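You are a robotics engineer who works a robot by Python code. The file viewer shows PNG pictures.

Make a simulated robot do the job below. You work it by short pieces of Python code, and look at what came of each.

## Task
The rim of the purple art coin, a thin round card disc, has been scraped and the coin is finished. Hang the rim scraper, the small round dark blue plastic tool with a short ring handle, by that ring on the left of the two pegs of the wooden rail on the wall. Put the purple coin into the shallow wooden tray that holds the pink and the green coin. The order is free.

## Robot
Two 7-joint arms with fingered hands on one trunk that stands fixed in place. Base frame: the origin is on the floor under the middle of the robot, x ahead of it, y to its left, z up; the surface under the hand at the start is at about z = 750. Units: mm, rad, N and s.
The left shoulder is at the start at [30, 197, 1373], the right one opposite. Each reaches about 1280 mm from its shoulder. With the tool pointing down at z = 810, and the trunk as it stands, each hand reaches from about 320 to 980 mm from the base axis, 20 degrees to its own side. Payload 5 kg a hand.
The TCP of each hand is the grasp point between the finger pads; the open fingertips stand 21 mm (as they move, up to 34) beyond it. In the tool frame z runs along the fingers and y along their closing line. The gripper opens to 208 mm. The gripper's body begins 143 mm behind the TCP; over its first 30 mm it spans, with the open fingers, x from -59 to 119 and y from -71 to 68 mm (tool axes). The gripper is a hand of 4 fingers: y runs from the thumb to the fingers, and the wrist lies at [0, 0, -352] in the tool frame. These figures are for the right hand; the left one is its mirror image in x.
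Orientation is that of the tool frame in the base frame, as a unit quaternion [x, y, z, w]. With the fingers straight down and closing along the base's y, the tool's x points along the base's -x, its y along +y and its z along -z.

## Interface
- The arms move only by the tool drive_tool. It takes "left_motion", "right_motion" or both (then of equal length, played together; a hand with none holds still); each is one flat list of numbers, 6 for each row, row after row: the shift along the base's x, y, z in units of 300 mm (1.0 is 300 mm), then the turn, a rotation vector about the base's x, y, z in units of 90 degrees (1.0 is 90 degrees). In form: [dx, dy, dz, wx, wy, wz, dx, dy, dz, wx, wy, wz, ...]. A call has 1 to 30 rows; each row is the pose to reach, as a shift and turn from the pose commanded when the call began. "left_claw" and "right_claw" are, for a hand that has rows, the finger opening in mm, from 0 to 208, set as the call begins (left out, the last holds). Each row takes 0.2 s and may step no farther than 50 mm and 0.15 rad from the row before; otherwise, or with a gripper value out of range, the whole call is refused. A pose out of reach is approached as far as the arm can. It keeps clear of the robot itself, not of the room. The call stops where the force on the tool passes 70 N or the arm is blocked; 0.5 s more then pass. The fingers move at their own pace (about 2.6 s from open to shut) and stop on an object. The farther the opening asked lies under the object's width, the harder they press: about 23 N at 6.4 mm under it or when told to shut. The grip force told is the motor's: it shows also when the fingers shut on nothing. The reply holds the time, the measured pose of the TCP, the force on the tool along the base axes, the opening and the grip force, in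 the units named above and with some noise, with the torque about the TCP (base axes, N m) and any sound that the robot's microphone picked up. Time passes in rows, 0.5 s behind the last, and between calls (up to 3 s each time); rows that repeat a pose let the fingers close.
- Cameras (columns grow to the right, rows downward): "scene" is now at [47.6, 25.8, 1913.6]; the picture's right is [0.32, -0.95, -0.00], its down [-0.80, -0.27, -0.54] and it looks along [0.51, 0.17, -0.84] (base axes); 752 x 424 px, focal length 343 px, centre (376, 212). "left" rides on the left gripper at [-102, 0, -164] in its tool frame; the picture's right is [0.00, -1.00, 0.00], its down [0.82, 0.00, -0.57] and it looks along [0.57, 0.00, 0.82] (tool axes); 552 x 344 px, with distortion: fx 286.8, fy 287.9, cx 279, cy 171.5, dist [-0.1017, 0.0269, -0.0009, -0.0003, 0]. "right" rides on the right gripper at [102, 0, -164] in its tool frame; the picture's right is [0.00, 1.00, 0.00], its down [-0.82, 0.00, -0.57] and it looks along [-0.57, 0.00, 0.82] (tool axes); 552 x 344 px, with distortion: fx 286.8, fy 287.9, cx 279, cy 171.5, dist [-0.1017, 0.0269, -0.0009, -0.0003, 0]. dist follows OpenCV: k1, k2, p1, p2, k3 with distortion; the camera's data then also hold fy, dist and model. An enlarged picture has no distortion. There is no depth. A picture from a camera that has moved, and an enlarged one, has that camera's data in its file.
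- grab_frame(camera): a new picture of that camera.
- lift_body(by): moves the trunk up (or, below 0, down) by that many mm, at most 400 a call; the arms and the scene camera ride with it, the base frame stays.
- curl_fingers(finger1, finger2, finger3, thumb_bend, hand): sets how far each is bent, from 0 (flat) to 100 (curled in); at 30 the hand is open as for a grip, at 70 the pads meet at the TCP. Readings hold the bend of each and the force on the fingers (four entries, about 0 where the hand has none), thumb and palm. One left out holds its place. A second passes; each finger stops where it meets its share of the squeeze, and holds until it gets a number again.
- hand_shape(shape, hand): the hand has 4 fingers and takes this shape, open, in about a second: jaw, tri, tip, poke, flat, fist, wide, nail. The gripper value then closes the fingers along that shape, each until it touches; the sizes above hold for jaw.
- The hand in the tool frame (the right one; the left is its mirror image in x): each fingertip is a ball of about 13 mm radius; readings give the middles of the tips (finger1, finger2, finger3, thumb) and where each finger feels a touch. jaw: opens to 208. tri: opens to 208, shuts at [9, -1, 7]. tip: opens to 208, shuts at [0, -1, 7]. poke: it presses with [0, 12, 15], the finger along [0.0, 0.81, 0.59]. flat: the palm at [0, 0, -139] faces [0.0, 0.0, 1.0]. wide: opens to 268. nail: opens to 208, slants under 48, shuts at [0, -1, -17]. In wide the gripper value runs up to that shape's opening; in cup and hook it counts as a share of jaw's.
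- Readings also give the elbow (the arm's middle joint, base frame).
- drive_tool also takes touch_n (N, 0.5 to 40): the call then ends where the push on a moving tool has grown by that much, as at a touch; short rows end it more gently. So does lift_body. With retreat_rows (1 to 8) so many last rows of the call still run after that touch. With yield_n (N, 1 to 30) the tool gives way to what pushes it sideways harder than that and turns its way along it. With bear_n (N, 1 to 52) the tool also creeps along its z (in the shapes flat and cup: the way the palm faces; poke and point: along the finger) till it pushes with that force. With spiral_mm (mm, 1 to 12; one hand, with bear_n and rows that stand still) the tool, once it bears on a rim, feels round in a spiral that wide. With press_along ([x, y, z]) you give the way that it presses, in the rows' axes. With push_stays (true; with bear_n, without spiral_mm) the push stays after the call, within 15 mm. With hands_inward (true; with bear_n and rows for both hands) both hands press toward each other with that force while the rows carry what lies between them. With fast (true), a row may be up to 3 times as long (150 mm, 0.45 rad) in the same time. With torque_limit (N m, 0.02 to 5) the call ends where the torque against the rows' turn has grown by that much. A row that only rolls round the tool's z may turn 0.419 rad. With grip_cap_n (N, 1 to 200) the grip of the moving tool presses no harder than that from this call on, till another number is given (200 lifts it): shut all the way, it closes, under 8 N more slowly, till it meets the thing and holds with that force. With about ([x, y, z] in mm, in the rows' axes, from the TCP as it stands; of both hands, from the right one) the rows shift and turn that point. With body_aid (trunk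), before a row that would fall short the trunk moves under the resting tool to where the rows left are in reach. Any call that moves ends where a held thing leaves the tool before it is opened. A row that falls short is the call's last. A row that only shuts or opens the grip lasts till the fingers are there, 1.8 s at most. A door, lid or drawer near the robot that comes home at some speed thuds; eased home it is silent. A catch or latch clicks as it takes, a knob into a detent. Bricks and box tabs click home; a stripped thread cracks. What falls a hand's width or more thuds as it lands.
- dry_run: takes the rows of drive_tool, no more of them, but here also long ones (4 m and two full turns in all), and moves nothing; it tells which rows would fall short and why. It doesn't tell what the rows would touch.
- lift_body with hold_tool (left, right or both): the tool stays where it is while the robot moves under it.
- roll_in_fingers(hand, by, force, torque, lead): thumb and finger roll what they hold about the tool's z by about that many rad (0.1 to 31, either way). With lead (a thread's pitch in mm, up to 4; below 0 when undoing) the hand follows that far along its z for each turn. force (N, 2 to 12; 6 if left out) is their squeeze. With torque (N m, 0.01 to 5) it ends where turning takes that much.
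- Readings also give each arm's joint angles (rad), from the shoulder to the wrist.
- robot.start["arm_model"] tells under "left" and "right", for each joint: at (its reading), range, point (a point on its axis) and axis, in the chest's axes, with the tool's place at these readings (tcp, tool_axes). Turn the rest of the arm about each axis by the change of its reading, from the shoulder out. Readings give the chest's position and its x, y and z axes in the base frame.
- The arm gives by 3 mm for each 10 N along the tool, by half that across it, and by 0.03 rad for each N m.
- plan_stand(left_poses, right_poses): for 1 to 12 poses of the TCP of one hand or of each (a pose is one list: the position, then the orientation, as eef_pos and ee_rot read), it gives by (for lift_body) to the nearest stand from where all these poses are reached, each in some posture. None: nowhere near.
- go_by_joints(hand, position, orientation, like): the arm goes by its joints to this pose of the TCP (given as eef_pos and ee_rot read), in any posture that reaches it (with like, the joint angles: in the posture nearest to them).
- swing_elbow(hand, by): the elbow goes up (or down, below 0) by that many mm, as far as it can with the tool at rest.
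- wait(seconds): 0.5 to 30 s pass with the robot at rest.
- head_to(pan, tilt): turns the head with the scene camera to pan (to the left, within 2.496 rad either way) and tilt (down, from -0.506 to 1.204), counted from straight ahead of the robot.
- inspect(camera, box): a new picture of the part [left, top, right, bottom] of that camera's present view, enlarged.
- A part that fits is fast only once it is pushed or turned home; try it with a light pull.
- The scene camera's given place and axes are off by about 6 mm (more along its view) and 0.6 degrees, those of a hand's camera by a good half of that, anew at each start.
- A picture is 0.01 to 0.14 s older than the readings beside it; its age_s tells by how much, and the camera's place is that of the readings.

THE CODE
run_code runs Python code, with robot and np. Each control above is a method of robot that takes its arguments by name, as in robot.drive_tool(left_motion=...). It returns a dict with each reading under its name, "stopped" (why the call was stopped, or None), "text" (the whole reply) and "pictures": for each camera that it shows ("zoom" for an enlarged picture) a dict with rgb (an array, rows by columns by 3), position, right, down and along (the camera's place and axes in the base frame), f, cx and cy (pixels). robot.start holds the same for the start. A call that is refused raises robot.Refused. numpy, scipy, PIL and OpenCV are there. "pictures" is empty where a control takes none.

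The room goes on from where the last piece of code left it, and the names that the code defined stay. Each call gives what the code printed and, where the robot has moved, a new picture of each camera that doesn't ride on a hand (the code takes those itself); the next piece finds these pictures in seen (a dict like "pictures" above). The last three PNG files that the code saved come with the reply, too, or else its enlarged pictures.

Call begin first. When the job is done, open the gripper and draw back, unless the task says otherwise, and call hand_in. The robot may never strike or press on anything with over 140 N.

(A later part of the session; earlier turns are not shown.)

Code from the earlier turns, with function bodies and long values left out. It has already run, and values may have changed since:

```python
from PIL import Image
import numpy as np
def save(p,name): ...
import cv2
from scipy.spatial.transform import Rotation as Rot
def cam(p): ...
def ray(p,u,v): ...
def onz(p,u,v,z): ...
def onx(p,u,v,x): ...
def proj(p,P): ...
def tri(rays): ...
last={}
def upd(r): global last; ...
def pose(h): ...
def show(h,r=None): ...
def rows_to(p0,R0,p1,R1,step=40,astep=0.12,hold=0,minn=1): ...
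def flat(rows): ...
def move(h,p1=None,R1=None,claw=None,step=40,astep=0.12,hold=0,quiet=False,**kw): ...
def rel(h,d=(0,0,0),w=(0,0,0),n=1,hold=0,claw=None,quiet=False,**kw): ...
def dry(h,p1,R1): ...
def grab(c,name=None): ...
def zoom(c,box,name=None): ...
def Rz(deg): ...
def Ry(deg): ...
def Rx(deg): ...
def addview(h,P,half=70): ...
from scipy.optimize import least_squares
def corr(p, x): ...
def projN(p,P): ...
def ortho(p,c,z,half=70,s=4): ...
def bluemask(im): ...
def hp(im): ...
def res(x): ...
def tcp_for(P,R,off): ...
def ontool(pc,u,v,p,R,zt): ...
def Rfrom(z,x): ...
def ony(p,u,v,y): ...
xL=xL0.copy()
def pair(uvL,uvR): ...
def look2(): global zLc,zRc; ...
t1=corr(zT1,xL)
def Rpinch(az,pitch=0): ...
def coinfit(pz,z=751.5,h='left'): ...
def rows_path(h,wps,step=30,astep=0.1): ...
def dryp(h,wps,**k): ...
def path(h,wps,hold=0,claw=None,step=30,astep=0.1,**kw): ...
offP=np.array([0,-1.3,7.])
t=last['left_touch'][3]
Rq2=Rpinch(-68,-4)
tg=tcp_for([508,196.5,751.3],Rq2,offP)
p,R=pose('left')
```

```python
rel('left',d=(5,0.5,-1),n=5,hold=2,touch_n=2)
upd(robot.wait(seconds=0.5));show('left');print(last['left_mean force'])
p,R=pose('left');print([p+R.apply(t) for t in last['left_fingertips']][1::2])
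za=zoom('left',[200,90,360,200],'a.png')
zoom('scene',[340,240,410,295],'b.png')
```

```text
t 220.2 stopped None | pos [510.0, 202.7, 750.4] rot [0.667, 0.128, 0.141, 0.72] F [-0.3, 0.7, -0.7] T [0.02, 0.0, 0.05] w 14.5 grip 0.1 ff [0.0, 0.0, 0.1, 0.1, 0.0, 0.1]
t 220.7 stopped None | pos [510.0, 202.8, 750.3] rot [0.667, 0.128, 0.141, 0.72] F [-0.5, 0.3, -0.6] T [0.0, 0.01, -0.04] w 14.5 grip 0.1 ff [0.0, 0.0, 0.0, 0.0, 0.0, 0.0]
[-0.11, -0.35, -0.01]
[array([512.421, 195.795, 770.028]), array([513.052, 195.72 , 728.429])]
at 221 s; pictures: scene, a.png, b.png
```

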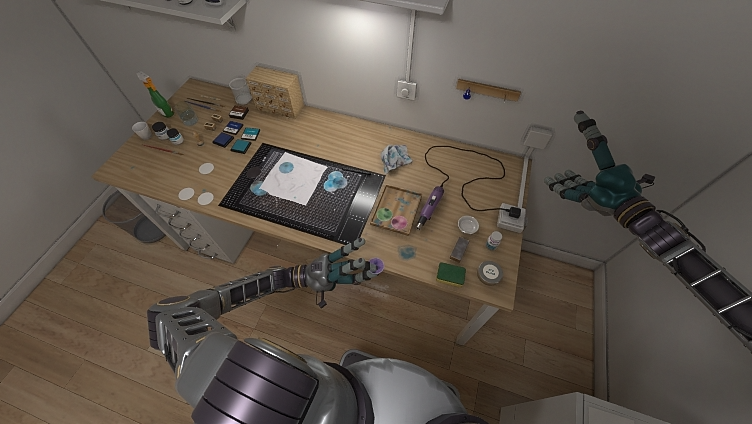

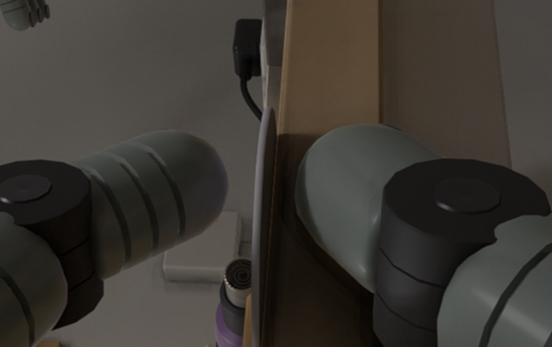

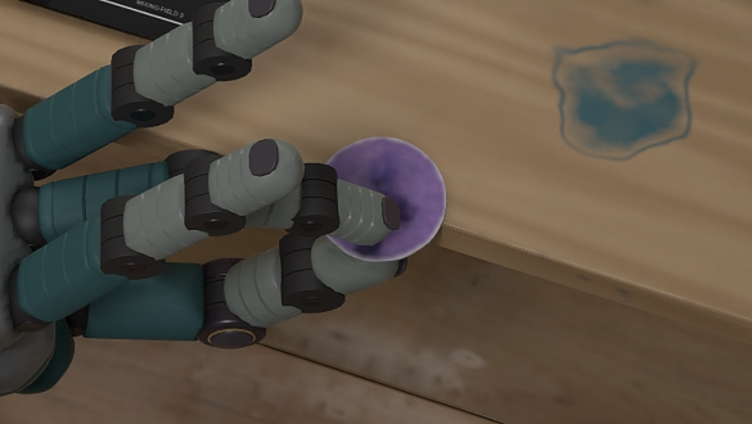

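```python
rel('left',d=(0,0,1.2),n=2,hold=1)
rel('left',hold=4,claw=0,grip_cap_n=7)
upd(robot.wait(seconds=0.5));show('left');print(last['left_mean force'],last['left_touch'],last['left_fingertips'])
p,R=pose('left');print([p+R.apply(t) for t in last['left_fingertips']][1::2])
za=zoom('left',[200,90,360,200],'a.png')
zoom('scene',[340,240,410,295],'b.png')
```

```text
t 221.6 stopped None | pos [511.4, 202.7, 753.3] rot [0.667, 0.128, 0.141, 0.72] F [-1.0, -0.1, 0.1] T [0.02, -0.01, -0.03] w 14.5 grip 0.0 ff [0.0, 0.0, 0.0, 0.0, 0.0, 0.1]
t 223.5 stopped None | pos [511.3, 202.8, 753.2] rot [0.667, 0.128, 0.141, 0.72] F [0.0, -0.4, 0.8] T [0.02, 0.0, 0.04] w 0.0 grip 7.4 ff [0.0, 6.4, 0.0, 0.0, 6.5, 0.1]
t 224.0 stopped None | pos [511.3, 202.7, 753.2] rot [0.667, 0.128, 0.141, 0.72] F [-0.3, 0.7, 0.4] T [0.02, 0.02, 0.0] w 0.0 grip 6.7 ff [0.0, 6.5, 0.0, 0.1, 6.5, 0.0]
[-0.07, -0.49, 0.21] [None, [1.2, -0.1, 6.7], None, [0.6, -2.0, 6.9]] [[-37.2, 125.1, 5.5], [-1.1, 10.8, 8.4], [36.7, 138.3, 0.0], [0.5, -15.3, 5.2]]
[array([513.061, 195.277, 764.611]), array([514.195, 197.006, 738.348])]
at 224 s; pictures: scene, a.png, b.png
```

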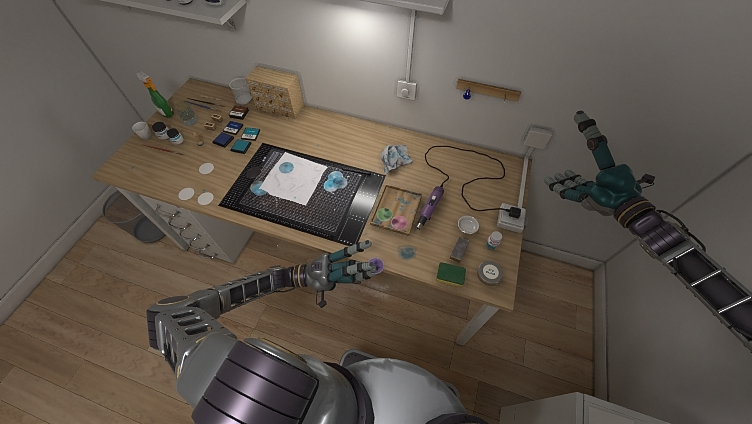

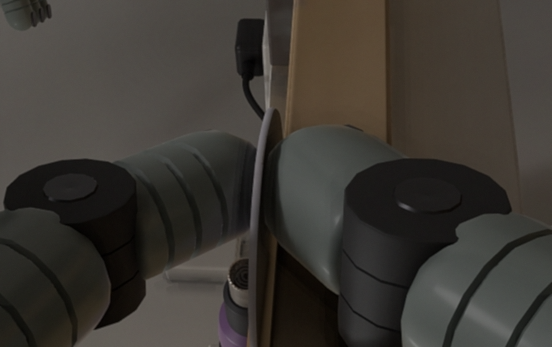

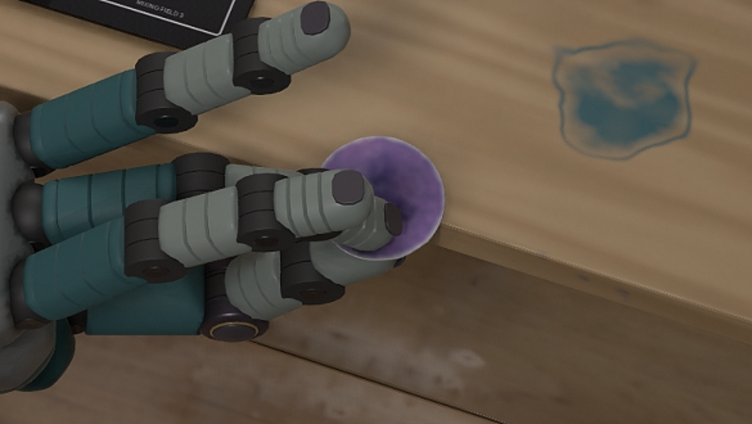

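```python
rel('left',d=(-4,0,8),n=4,touch_n=4)
rel('left',d=(-6,0,32),n=5,hold=1)
za=zoom('left',[200,90,360,200],'a.png')
zoom('scene',[330,230,410,295],'b.png')
print(last['left_touch'])
```

```text
t 225.3 stopped None | pos [508.1, 202.4, 760.0] rot [0.667, 0.128, 0.141, 0.72] F [1.1, -0.8, 0.4] T [0.03, 0.0, 0.04] w 0.0 grip 7.4 ff [0.0, 6.5, 0.1, 0.1, 6.5, 0.0]
t 226.7 stopped None | pos [500.8, 204.4, 793.4] rot [0.669, 0.128, 0.141, 0.718] F [-0.1, -0.1, 0.0] T [-0.02, 0.04, 0.02] w 0.0 grip 7.5 ff [0.1, 6.6, 0.0, 0.0, 6.5, 0.1]
[None, [-0.5, 0.3, 7.4], None, [0.0, -1.4, 6.7]]
at 227 s; pictures: scene, a.png, b.png
```

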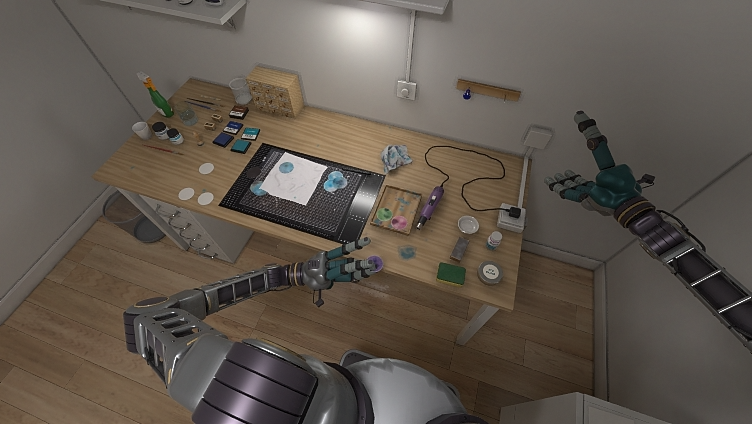

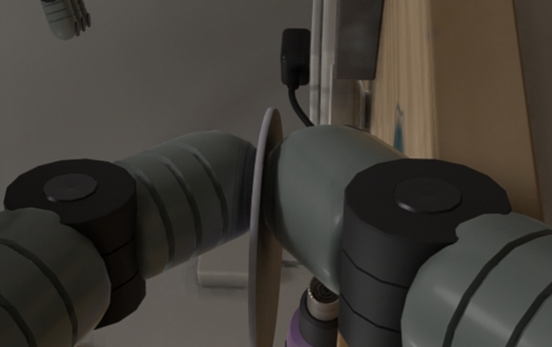

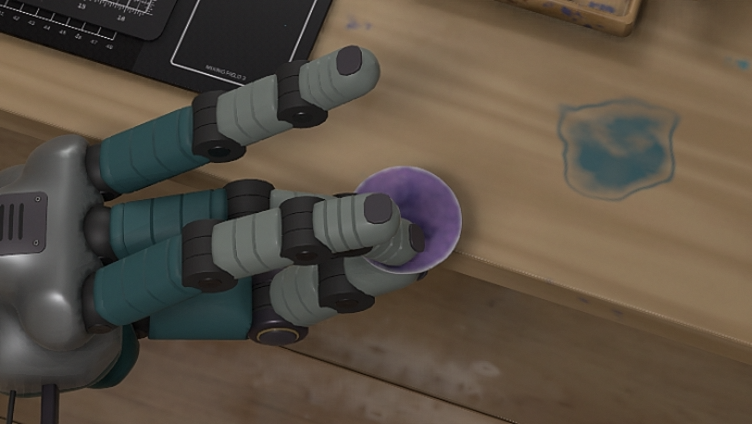

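```python
pf=grab('left','a.png');p,R=pose('left')
def ontoolx(pc,u,v,p,R,xt):
    o,d=ray(pc,u,v);o=R.inv().apply(o-p);d=R.inv().apply(d);return o+d*(xt-o[0])/d[0]
for xt in [-14,-17,-20]: print(ontoolx(corr(za,xL),428,195,p,R,xt),ontoolx(corr(za,xL),343,195,p,R,xt))
for xt in [-16,-20,-24]: print(ontoolx(corr(pf,xL),405,193,p,R,xt))
rel('left',d=(0,0,110),n=8)
```

```text
[-14.    -34.606 -19.146] [-14.    -18.243 -19.049]
[-17.    -33.55  -24.191] [-17.    -17.744 -24.097]
[-20.    -32.494 -29.235] [-20.    -17.246 -29.145]
[-16.    -65.517 -61.51 ]
[-20.    -62.64  -66.424]
[-24.    -59.763 -71.337]
t 228.8 stopped None | pos [501.5, 204.0, 901.9] rot [0.669, 0.128, 0.14, 0.718] F [0.0, 0.3, 0.2] T [-0.02, 0.01, 0.01] w 0.0 grip 7.3 ff [0.1, 6.5, 0.0, 0.1, 6.6, 0.0]
at 229 s; pictures: scene, a.png
```

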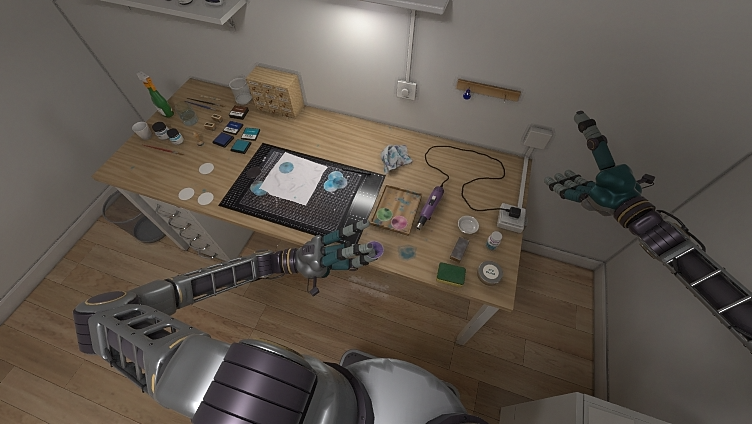

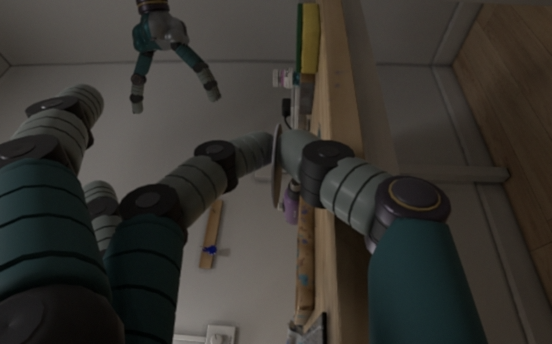

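```python
cc=np.array([19.5,-1.3,14.9])
def cylsup(g,c,hl,r): return g@np.array(c)+abs(g[0])*hl+r*np.hypot(g[1],g[2])
for th in [35,40,45,50,55,60]:
    s_=''
    for ps in [0,15,30,45]:
        t,q=np.radians(th),np.radians(ps)
        g=np.array([np.sin(t)*np.sin(q),-np.cos(t),np.sin(t)*np.cos(q)])
        fl=g@cc+31.75*np.sin(t)
        cl=[fl-(g@[0,-15.3,5.2]+14.5),fl-cylsup(g,[0,-18,22],9,2),fl-cylsup(g,[0,-34,-22],16,16),fl-cylsup(g,[0,-64,-64],18,18)]
        s_+=' | ps%d '%ps+' '.join('%4.0f'%c for c in cl)
    print(th,s_)
def Rplace(th,ps,az):
    t,q,a=np.radians([th,ps,az])
    e=np.array([np.cos(a)*np.cos(t),np.sin(a)*np.cos(t),-np.sin(t)])  # steepest descent in coin plane
    n=np.array([np.cos(a)*np.sin(t),np.sin(a)*np.sin(t),np.cos(t)])   # tool y
    s=np.cross(n,e)
    z=e*np.cos(q)-s*np.sin(q);x=np.cross(n,z)
    return Rot.from_matrix(np.array([x,n,z]).T),e,n
Rpl,e_,n_=Rplace(50,20,-80);print(Rpl.as_matrix(),Rpl.inv().apply([0,0,-1]))
```

```text
35  | ps0   -2   -2   -3   -6 | ps15    1    0   -3   -7 | ps30    3    2   -5  -11 | ps45    4    4   -7  -17
40  | ps0    1    1    3    5 | ps15    4    3    3    4 | ps30    7    5    2   -0 | ps45    8    7   -1   -7
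45  | ps0    5    4    9   16 | ps15    8    6    9   15 | ps30   11    8    8   10 | ps45   13   11    6    3
50  | ps0    8    6   16   26 | ps15   12    8   16   25 | ps30   15   11   14   20 | ps45   17   14   12   12
55  | ps0   11    9   21   37 | ps15   15   11   22   35 | ps30   18   14   20   30 | ps45   20   17   18   22
60  | ps0   14   11   27   46 | ps15   18   14   27   45 | ps30   22   17   26   40 | ps45   24   20   23   31
[[ 0.964  0.133 -0.232]
 [-0.053 -0.754 -0.654]
 [-0.262  0.643 -0.72 ]] [ 0.262 -0.643  0.72 ]
at 229 s; pictures: none, as the robot has not moved
```

```python
Foot=np.array([838,158,757.])
Ctr=Foot-31.75*e_
Tpl=tcp_for(Ctr,Rpl,cc);print(Tpl)
p,R=pose('left')
wps=[([620,210,930],Rot.from_rotvec(0.4*(Rpl*R.inv()).as_rotvec())*R),(Tpl+[0,0,110],Rpl)]
dryp('left',wps+[(Tpl,Rpl),(Tpl+[0,40,10],Rpl)],step=40,astep=0.13)
path('left',wps,step=18,astep=0.06,hold=1)
move('left',Tpl+[0,0,55],Rpl,step=12,hold=2)
print(last['left_joint angles'],last['left_elbow'],last['left_touch'])
upd(robot.wait(seconds=0.5))
pf=grab('left','a.png')
zoom('scene',[355,165,445,240],'b.png')
```

```text
[819.295 187.906 797.992]
15 left hand would fall short: row 11, 12, 13, 14, 15 (row 11: the arm is stretched; short by 23.0 mm and 0.0 rad; the last pose is in reach with the trunk moved by -150.0 mm; with body_aid the robot looks for a place from which the rows are in reach)
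left fingertips at the last pose, as now bent (base frame): [[798.0, 131.0, 895.0], [818.0, 214.0, 809.0], [873.0, 120.0, 889.0], [815.0, 235.0, 795.0]]
t 233.6 stopped None | pos [821.1, 185.7, 906.6] rot [0.927, 0.02, -0.133, 0.35] F [-0.3, -1.3, -0.4] T [0.09, -0.01, -0.05] w 0.0 grip 6.9 ff [0.1, 5.8, 0.0, 0.1, 5.9, 0.0]
t 234.8 stopped None | pos [820.7, 189.5, 885.8] rot [0.927, 0.021, -0.132, 0.35] F [0.8, 0.0, 0.8] T [-0.02, 0.05, -0.01] w 0.0 grip 6.2 ff [0.1, 5.8, 0.0, 0.0, 5.8, 0.0]
[0.351, 1.676, 0.55, 0.117, -0.265, 1.705, -1.785] [479.8, 297.4, 1246.1] [None, [0.1, 0.4, 6.9], None, [0.1, -1.9, 6.7]]
at 235 s; pictures: scene, a.png, b.png
```

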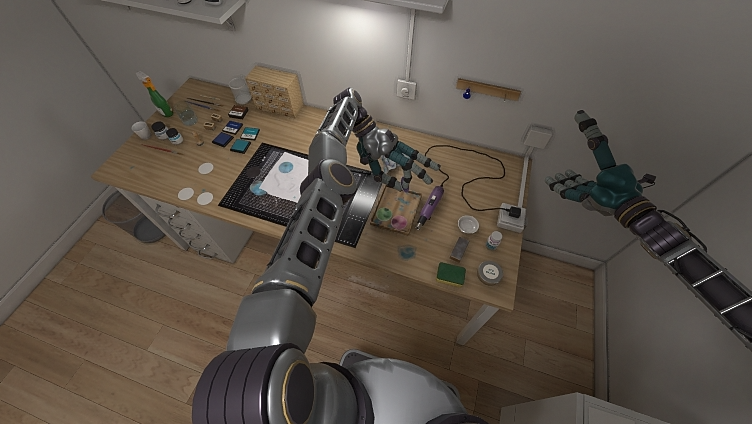

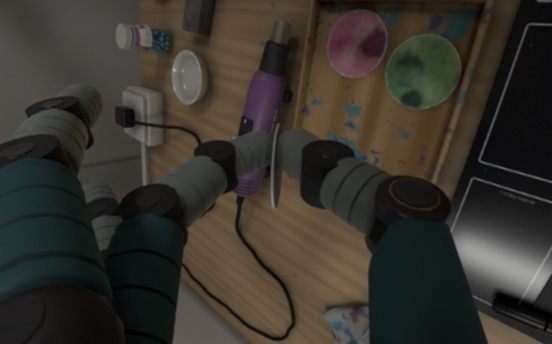

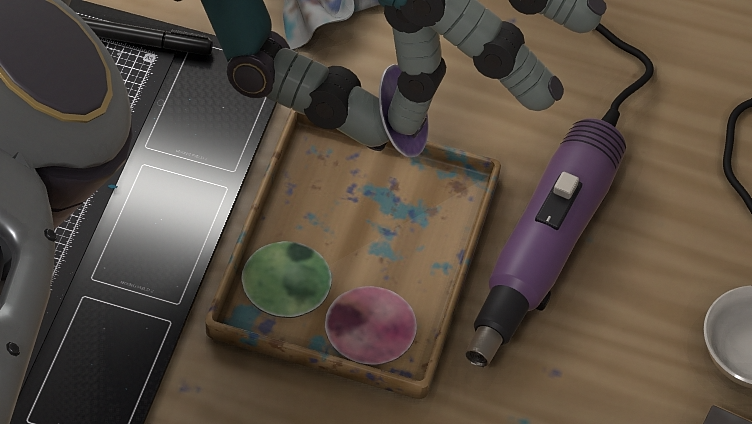

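```python
pc=corr(pf,xL)
print('green',tri([ray(pc,423.5,69),ray(t1,209,270)]),'pink',tri([ray(pc,357,42),ray(t1,323,298)]))
r=upd(robot.lift_body(by=-180,hold_tool='both'));show('left');print(last['chest position'],last['left_joint angles'],last['left_elbow'])
dryp('left',[(Tpl,Rpl),(Tpl+[0,40,10],Rpl)],step=40,astep=0.13)
pf=grab('left','a.png')
```

```text
green (array([749.438, 233.272, 747.81 ]), [np.float64(0.9574583469018373), np.float64(0.9574583469019917)]) pink (array([732.707, 165.274, 751.554]), [np.float64(0.6718071027370568), np.float64(0.671807102736993)])
t 236.4 stopped None | pos [819.6, 189.4, 886.1] rot [0.927, 0.021, -0.132, 0.35] F [0.6, -0.2, -0.1] T [-0.03, -0.03, 0.01] w 0.0 grip 7.3 ff [0.0, 5.8, 0.0, 0.1, 5.8, 0.0]
[7.0, -0.3, 1360.8] [0.318, 1.71, 0.503, 0.0, -0.215, 1.773, -1.792] [481.4, 280.5, 1223.4]
5 left hand would fall short: row 1, 2, 3, 4, 5 (row 1: joint 4 at its end (1 is at the shoulder); short by 10.0 mm and 0.0 rad; the last pose is in reach with the trunk moved by -150.0 mm; with body_aid the robot looks for a place from which the rows are in reach)
left fingertips at the last pose, as now bent (base frame): [[797.0, 131.0, 895.0], [816.0, 214.0, 809.0], [871.0, 120.0, 888.0], [813.0, 235.0, 795.0]]
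at 236 s; pictures: scene, a.png
```

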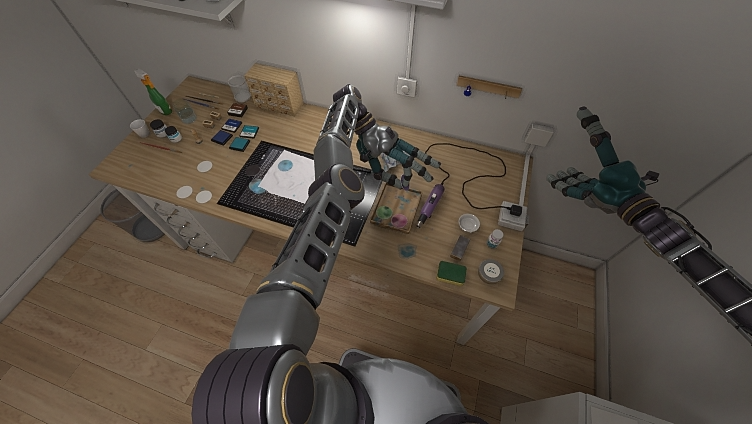

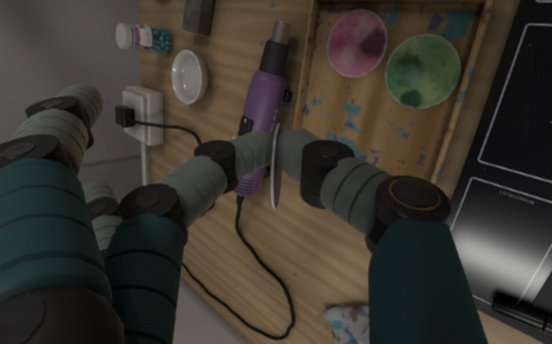

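```python
print(r['stopped'], r['text'].split('head pan')[1])
Rpl,e_,n_=Rplace(50,20,-55)
Foot=np.array([850,166,755.]);Ctr=Foot-31.75*e_;Tpl=tcp_for(Ctr,Rpl,cc);print(Tpl)
dryp('left',[([770,200,930],Rpl)],step=15,astep=0.06)
```

```text
None , tilt: [0.328, 1.0]
[820.409 185.199 795.992]
8 left hand would fall short: row 1, 2, 3, 4, 5, 6, 7, 8 (row 1: joint 4 at its end (1 is at the shoulder); short by 8.0 mm and 0.052 rad; another posture of the arm reaches the last pose; with body_aid the robot looks for a place from which the rows are in reach)
left fingertips at the last pose, as now bent (base frame): [[789.0, 103.0, 1017.0], [772.0, 187.0, 931.0], [862.0, 125.0, 1010.0], [761.0, 205.0, 917.0]]
at 236 s; pictures: scene
```

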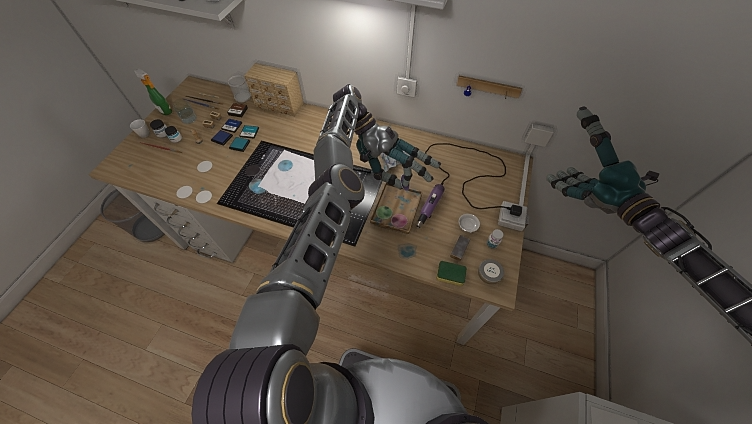

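```python
r=upd(robot.lift_body(by=90));show('left')
AM=robot.start['arm_model']
def fk(h,q):
    m=AM[h];Rm=np.eye(3);t=np.zeros(3);pts=[]
    for i in range(7):
        a=np.array(m['axis'][i]);pt=np.array(m['point'][i]);pts.append(Rm@pt+t)
        Ri=Rot.from_rotvec(a/np.linalg.norm(a)*(q[i]-m['at'][i])).as_matrix()
        t=t+Rm@(pt-Ri@pt);Rm=Rm@Ri
    C=np.array(last['chest axes']).T;c=np.array(last['chest position'])
    return C@(Rm@np.array(m['tcp'])+t)+c,Rot.from_matrix(C@Rm@np.array(m['tool_axes']).T),[C@x+c for x in pts]
q0=np.array(last['left_joint angles']);P_,R_,_=fk('left',q0);print(P_,R_.as_quat())
def ik(h,P,R,qs,w=0.5):
    lo,hi=np.array(AM[h]['range']).T
    def f(q):
        a,b,_=fk(h,q);return np.r_[a-P,300*(b*R.inv()).as_rotvec(),w*(q-qs)]
    return least_squares(f,np.clip(qs,lo+.01,hi-.01),bounds=(lo,hi)).x
Pg=np.array([760,200,1000.])
qs=q0.copy();qs[3]=1.1
q1=ik('left',Pg,Rpl,qs);print(q1)
for s_ in np.linspace(0,1,6):
    a,b,pts=fk('left',q0+(q1-q0)*s_);print(a,np.degrees((b*Rpl.inv()).magnitude()).round(),pts[3])
```

```text
t 238.0 stopped None | pos [819.3, 188.9, 974.6] rot [0.927, 0.019, -0.133, 0.35] F [-0.4, -1.7, 0.2] T [0.01, 0.02, -0.02] w 0.0 grip 6.9 ff [0.0, 5.9, 0.0, 0.0, 5.7, 0.1]
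[815.487 187.856 981.207] [ 0.927  0.019 -0.131  0.35 ]
[ 0.683  1.124  0.473  1.342 -0.024  0.845 -1.523]
[815.487 187.856 981.207] 25.0 [ 482.179  278.38  1312.209]
[838.408 192.458 981.027] 21.0 [ 480.058  331.368 1352.148]
[844.489 195.508 984.268] 17.0 [ 469.134  382.142 1393.619]
[833.336 197.573 989.292] 12.0 [ 450.005  429.012 1436.411]
[805.017 199.025 994.782] 6.0 [ 423.555  470.423 1480.264]
[ 760.001  200.    1000.   ] 0.0 [ 390.91   505.006 1524.86 ]
at 238 s; pictures: scene
```

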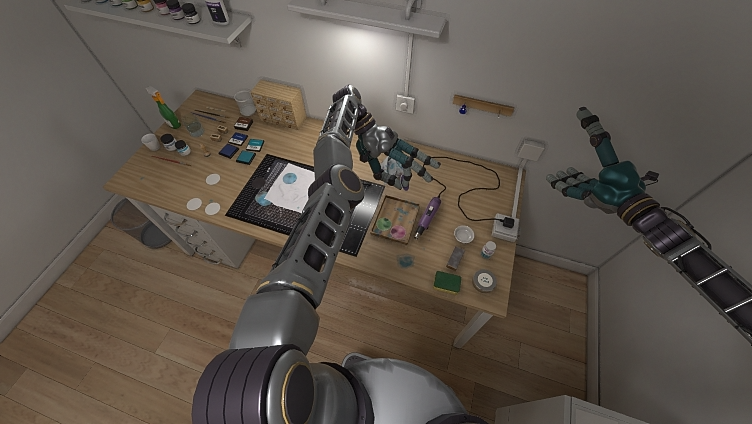

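```python
r=upd(robot.go_by_joints(hand='left',position=[float(v) for v in Pg],orientation=[float(v) for v in Rpl.as_quat()],like=[float(v) for v in q1]));show('left');print(last['left_joint angles'],last['left_touch'])
r=upd(robot.lift_body(by=-220,hold_tool='both'));show('left');show('right');print(last['chest position'],last['left_joint angles'],last['left_elbow'])
dryp('left',[(Tpl+[0,0,80],Rpl),(Tpl,Rpl),(Tpl+[-30,40,10],Rpl)],step=40,astep=0.13)
pf=grab('left','a.png')
```

```text
t 243.8 stopped None | pos [759.4, 200.4, 999.7] rot [0.901, 0.22, -0.056, 0.37] F [-0.6, 0.5, 0.3] T [-0.01, 0.02, -0.06] w 0.0 grip 6.6 ff [0.0, 6.6, 0.0, 0.0, 6.4, 0.1]
[0.7, 1.134, 0.494, 1.349, -0.054, 0.836, -1.513] [None, [-0.1, 0.1, 6.9], None, [-0.2, -2.6, 6.7]]
t 247.9 stopped None | pos [760.4, 200.3, 1000.6] rot [0.901, 0.22, -0.057, 0.37] F [-0.2, -0.5, -0.6] T [-0.04, 0.05, -0.01] w 0.0 grip 6.3 ff [0.0, 6.5, 0.0, 0.1, 6.5, 0.0]
t 247.9 stopped None | pos [914.6, -296.5, 1227.6] rot [0.693, -0.308, 0.335, -0.558] F [-0.2, 0.2, 0.3] T [-0.02, -0.03, -0.06] w 207.8 grip 0.0 ff [0.0, 0.1, 0.0, 0.0, 0.1, 0.0]
[4.7, -0.6, 1244.0] [0.665, 0.822, 0.565, 1.45, 0.021, 0.993, -1.367] [339.6, 496.8, 1456.3]
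8 every row is in reach
left fingertips at the last pose, as now bent (base frame): [[812.0, 129.0, 891.0], [795.0, 213.0, 806.0], [884.0, 151.0, 885.0], [784.0, 231.0, 792.0]]
at 248 s; pictures: scene, a.png
```

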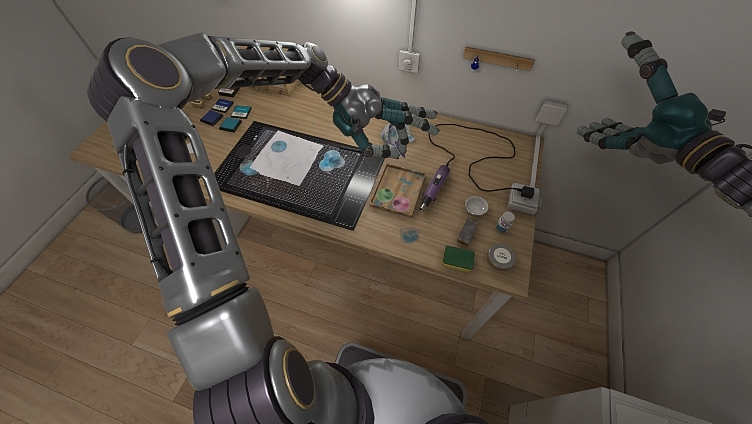

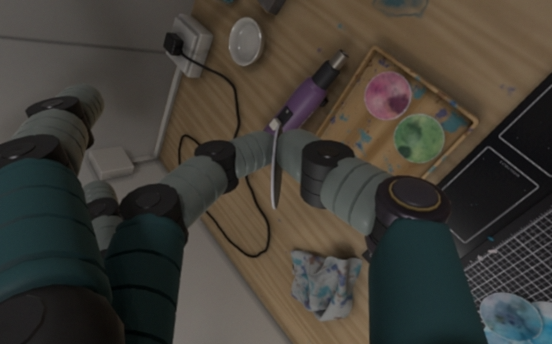

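```python
move('left',Tpl+[0,0,90],Rpl,step=20)
move('left',Tpl+[0,0,27],Rpl,step=12,hold=2)
upd(robot.wait(seconds=0.5));print(last['left_joint angles'])
pf=grab('left','a.png')
p,R=pose('left');pc=corr(pf,xL)
im=np.clip(np.asarray(pf['rgb'])*1.5,0,255).astype(np.uint8);im=cv2.resize(im,None,fx=2,fy=2)
for a in range(0,360,15):
    P=p+R.apply(cc+31.75*np.array([np.sin(np.radians(a)),0,np.cos(np.radians(a))]));u=proj(pc,P)*2;cv2.circle(im,(int(u[0]),int(u[1])),2,(255,0,0),-1)
    fin=Foot-31.75*np.r_[e_[:2]/np.linalg.norm(e_[:2]),0]
    u=proj(pc,fin+31.75*np.array([np.sin(np.radians(a)),np.cos(np.radians(a)),0]))*2;cv2.circle(im,(int(u[0]),int(u[1])),2,(0,255,0),-1)
Image.fromarray(im).save('a.png')
zoom('scene',[355,145,445,225],'b.png')
```

```text
t 249.8 stopped None | pos [818.6, 187.1, 886.9] rot [0.9, 0.223, -0.053, 0.371] F [0.2, 0.5, 1.4] T [0.0, -0.01, -0.01] w 0.0 grip 7.5 ff [0.1, 6.5, 0.1, 0.1, 6.6, 0.1]
t 251.6 stopped None | pos [821.4, 182.8, 819.3] rot [0.9, 0.223, -0.053, 0.371] F [-0.1, 1.0, 0.0] T [0.0, -0.02, 0.04] w 0.0 grip 7.1 ff [0.0, 6.4, 0.0, 0.1, 6.5, 0.0]
[0.602, 1.162, 0.494, 1.176, -0.045, 0.937, -1.443]
at 252 s; pictures: scene, a.png, b.png
```

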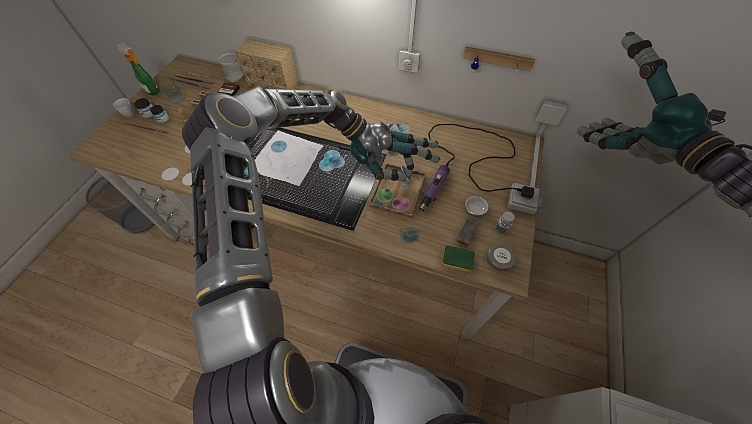

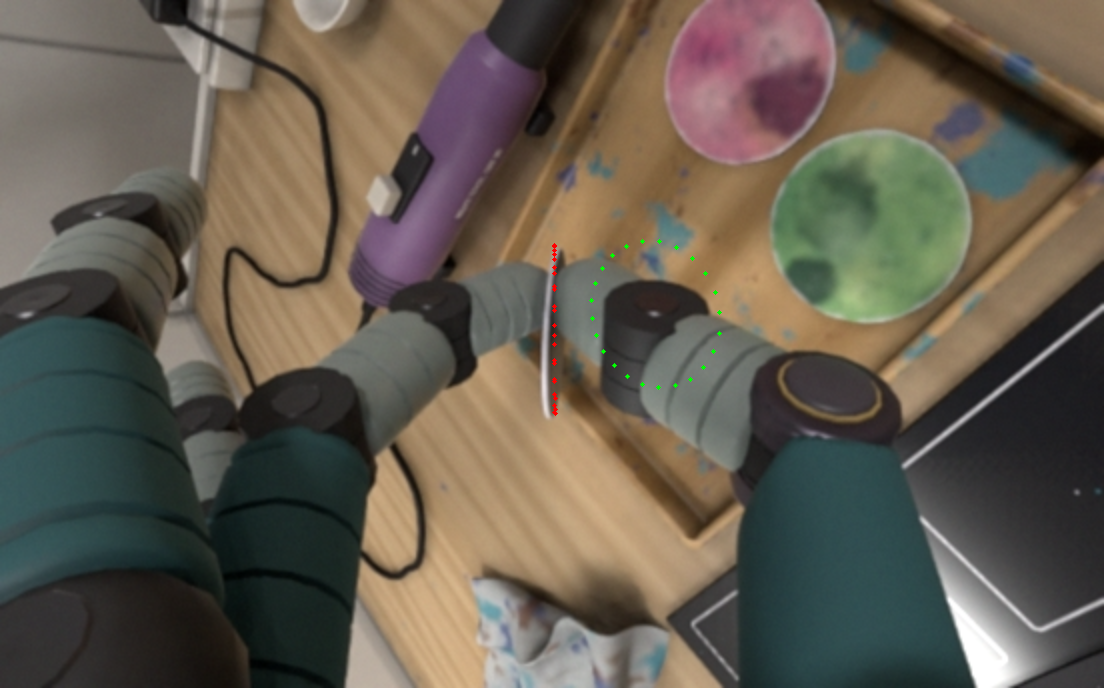

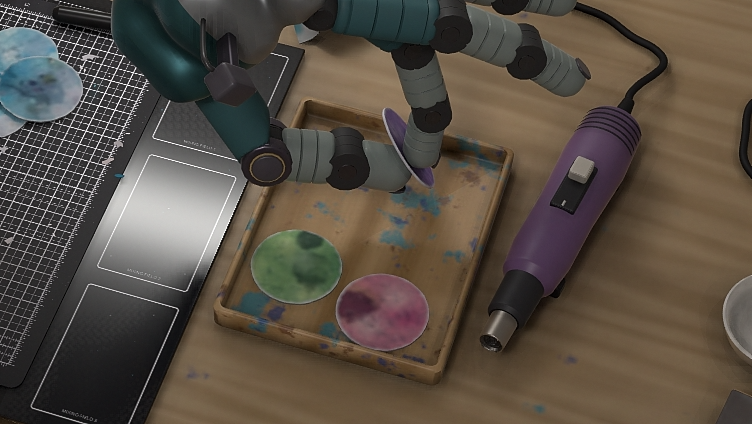

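```python
rel('left',d=(0,0,-21),n=10,hold=2,touch_n=2)
upd(robot.wait(seconds=0.5));show('left');print(last['left_mean force'],last['left_touch'])
p,R=pose('left');print('foot',p+R.apply(cc)+31.75*e_)
zoom('left',[200,90,400,230],'a.png')
zoom('scene',[375,160,430,205],'b.png')
```

```text
t 254.6 stopped None | pos [822.2, 183.3, 800.0] rot [0.9, 0.222, -0.052, 0.371] F [-0.2, 0.1, 0.5] T [0.04, -0.01, -0.01] w 0.0 grip 6.2 ff [0.0, 6.5, 0.0, 0.0, 6.5, 0.0]
t 255.1 stopped None | pos [822.2, 183.3, 800.0] rot [0.9, 0.222, -0.052, 0.371] F [0.2, 1.2, 0.1] T [0.0, 0.01, -0.03] w 0.0 grip 7.0 ff [0.0, 6.5, 0.0, 0.0, 6.4, 0.1]
[0.12, 0.12, -0.08] [None, [-0.5, -0.3, 7.1], None, [-0.4, -2.3, 7.3]]
foot [851.868 164.141 759.084]
at 255 s; pictures: scene, a.png, b.png
```

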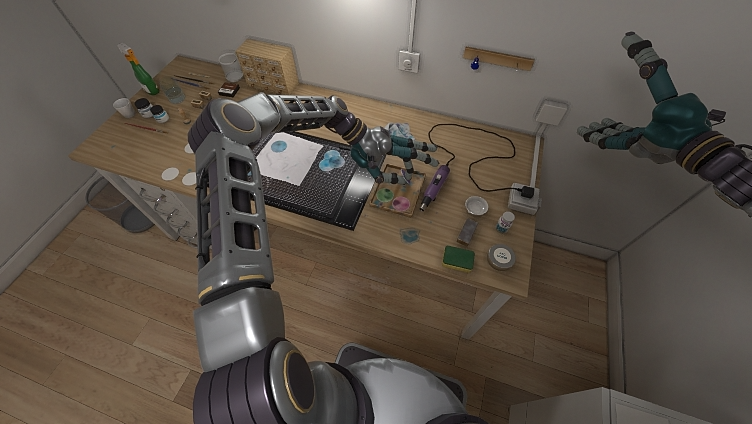

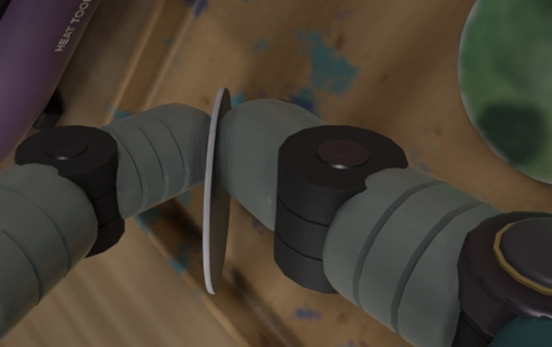

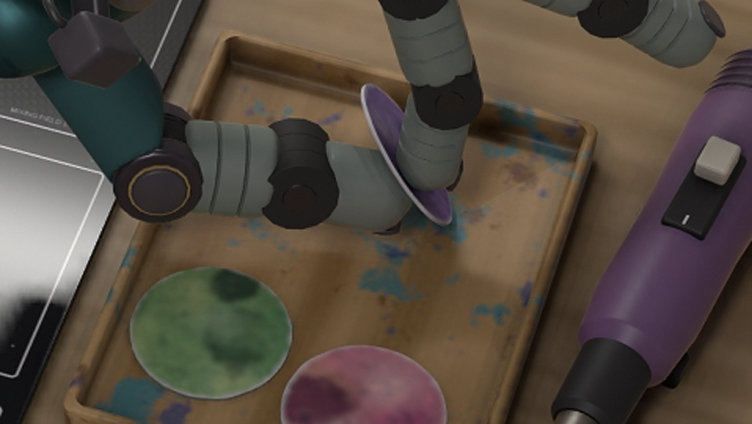

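```python
rel('left',d=(-2,0,-5),n=5,hold=2,touch_n=1.8)
upd(robot.wait(seconds=0.5));show('left');print(last['left_mean force'],last['left_touch'])
p,R=pose('left');print('foot',p+R.apply(cc)+31.75*e_)
zoom('left',[200,90,400,230],'a.png')
zoom('scene',[375,160,430,205],'b.png')
```

```text
t 256.7 stopped None | pos [820.5, 184.7, 795.7] rot [0.9, 0.222, -0.052, 0.371] F [-0.3, 0.1, 0.5] T [-0.01, -0.04, 0.01] w 0.0 grip 7.2 ff [0.0, 6.8, 0.0, 0.0, 6.6, 0.0]
t 257.2 stopped None | pos [820.5, 184.7, 795.7] rot [0.9, 0.222, -0.052, 0.371] F [-1.0, 0.1, 1.2] T [-0.01, -0.04, -0.03] w 0.0 grip 6.8 ff [0.0, 6.7, 0.0, 0.0, 6.5, 0.0]
[-0.49, -0.22, 1.11] [None, [0.5, 0.3, 6.5], None, [0.0, -1.5, 6.6]]
foot [850.168 165.541 754.784]
at 257 s; pictures: scene, a.png, b.png
```

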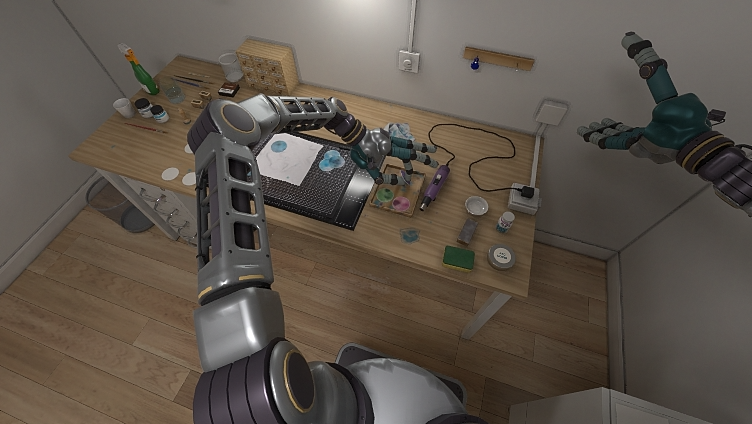

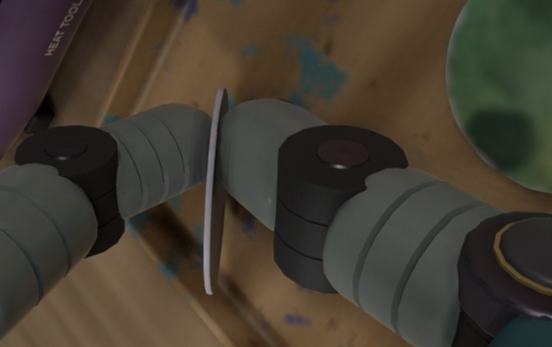

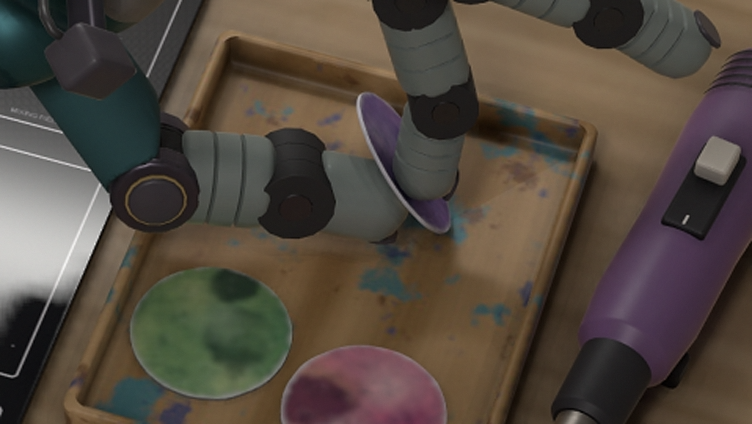

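```python
rel('left',d=(0,0,3),n=2)
rel('left',d=(-14,-3,0),n=4,hold=1,touch_n=2)
p,R=pose('left');rel('left',d=(0,0,796.3-p[2]),n=3,hold=2,touch_n=1.8)
upd(robot.wait(seconds=0.5));show('left');print(last['left_mean force'])
rel('left',hold=4,claw=7)
upd(robot.wait(seconds=1));show('left');print(last['left_mean force'],last['left_touch'],last['left_fingertips'])
zoom('left',[200,90,400,230],'a.png')
zoom('scene',[375,160,430,205],'b.png')
```

```text
t 257.8 stopped None | pos [818.6, 183.2, 797.4] rot [0.9, 0.222, -0.052, 0.371] F [-2.4, 0.0, -0.2] T [-0.01, -0.02, 0.02] w 0.0 grip 7.2 ff [0.0, 6.5, 0.1, 0.1, 6.5, 0.0]
t 259.3 stopped None | pos [805.5, 180.0, 798.4] rot [0.9, 0.222, -0.052, 0.371] F [0.4, -0.3, -0.2] T [0.01, 0.01, 0.01] w 0.0 grip 7.1 ff [0.0, 6.1, 0.0, 0.1, 6.2, 0.1]
t 261.0 stopped stopped in row 5 (left hand): the force on the tool changed by as much as was asked; the commanded pose now lies on the row's line, as far along as the tool got | pos [806.1, 181.0, 797.3] rot [0.9, 0.222, -0.052, 0.371] F [-1.4, 0.9, 1.5] T [0.0, -0.02, 0.01] w 0.0 grip 7.2 ff [0.1, 6.7, 0.1, 0.0, 6.3, 0.0]
t 261.5 stopped None | pos [806.1, 181.0, 797.3] rot [0.9, 0.222, -0.052, 0.371] F [-0.8, 0.7, 1.0] T [-0.01, -0.02, -0.01] w 0.0 grip 7.0 ff [0.1, 6.7, 0.0, 0.1, 6.3, 0.0]
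[-0.53, 0.03, 1.89]
t 263.5 stopped None | pos [805.9, 181.2, 797.1] rot [0.9, 0.222, -0.052, 0.371] F [0.3, -0.3, -0.8] T [0.01, 0.01, 0.0] w 5.9 grip 0.0 ff [0.0, 0.1, 0.0, 0.0, 0.0, 0.0]
t 264.5 stopped None | pos [805.9, 181.2, 797.1] rot [0.9, 0.222, -0.052, 0.371] F [-0.5, -0.1, 0.5] T [-0.02, -0.01, 0.01] w 5.9 grip 0.1 ff [0.0, 0.0, 0.1, 0.1, 0.0, 0.0]
[-0.06, 0.17, -0.13] [None, [-0.2, -0.3, 8.4], None, [-0.2, -1.9, 6.0]] [[-37.2, 161.4, -16.2], [-0.2, 15.9, 7.7], [37.6, 156.8, -13.1], [0.3, -18.9, 6.2]]
at 265 s; pictures: scene, a.png, b.png
```

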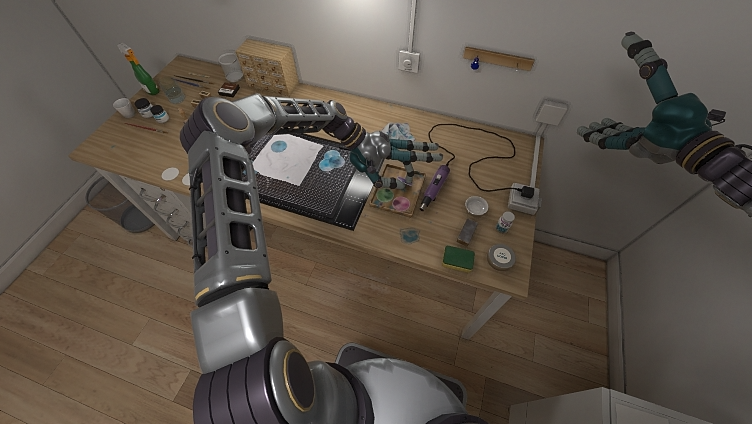

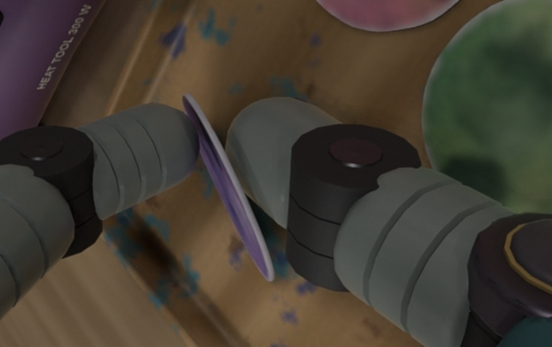

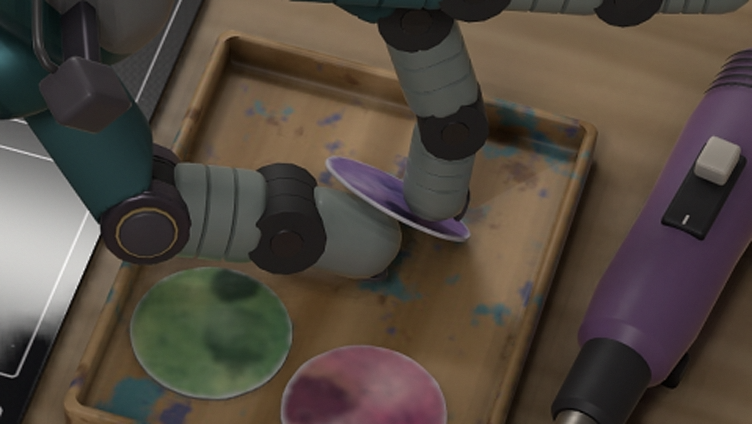

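```python
rel('left',d=(0,0,2),n=2,hold=3,claw=14)
zoom('scene',[375,160,430,205],'a.png')
rel('left',d=(-16,12,1),n=10,hold=2,touch_n=3)
upd(robot.wait(seconds=0.5))
zoom('left',[200,90,400,230],'b.png')
zoom('scene',[375,160,430,205],'c.png')
```

```text
t 265.9 stopped None | pos [805.0, 180.5, 798.6] rot [0.9, 0.222, -0.052, 0.371] F [0.9, 0.7, -0.5] T [0.02, 0.0, 0.04] w 12.3 grip 0.1 ff [0.1, 0.1, 0.1, 0.0, 0.1, 0.1]
t 268.5 stopped None | pos [791.1, 192.1, 799.0] rot [0.9, 0.222, -0.052, 0.371] F [0.2, -0.2, 0.0] T [0.01, 0.01, -0.02] w 12.3 grip 0.0 ff [0.1, 0.0, 0.0, 0.0, 0.1, 0.0]
at 269 s; pictures: scene, a.png, b.png, c.png
```

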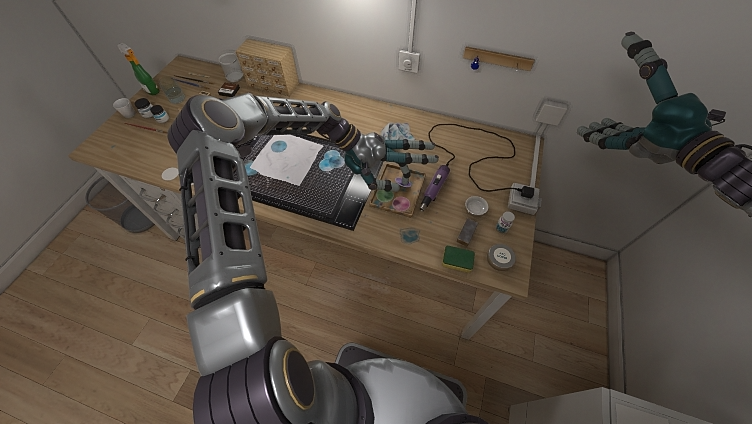

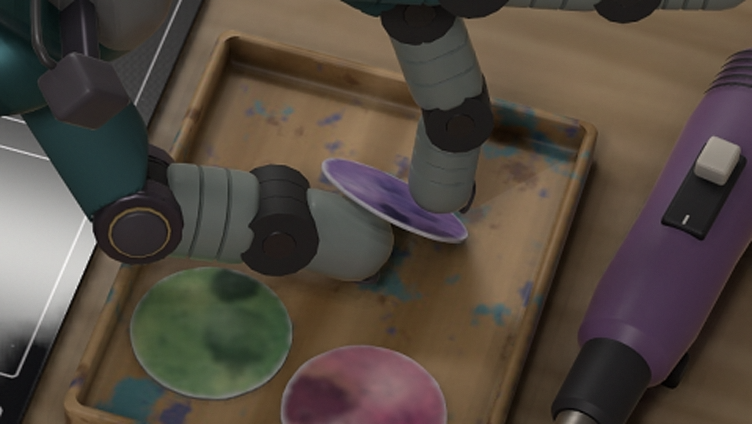

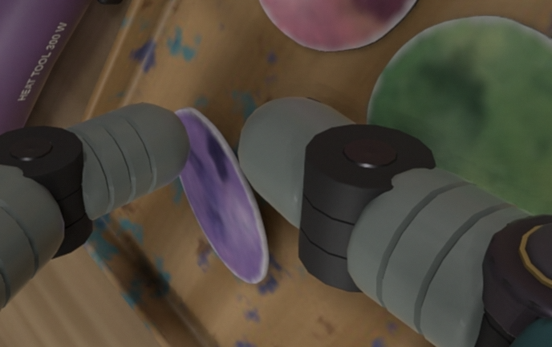

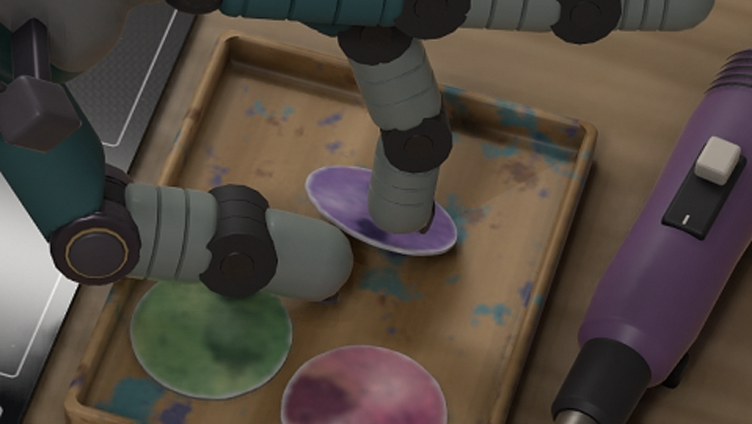

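```python
rel('left',d=(-18,8,1),n=10,hold=2,touch_n=3)
upd(robot.wait(seconds=0.5))
zoom('left',[200,90,400,230],'b.png')
zoom('scene',[375,160,430,205],'c.png')
```

```text
t 271.6 stopped None | pos [772.8, 202.2, 800.4] rot [0.9, 0.222, -0.052, 0.371] F [-0.9, -0.6, 0.0] T [0.0, -0.04, -0.02] w 12.3 grip 0.1 ff [0.0, 0.0, 0.0, 0.0, 0.1, 0.1]
at 272 s; pictures: scene, b.png, c.png
```

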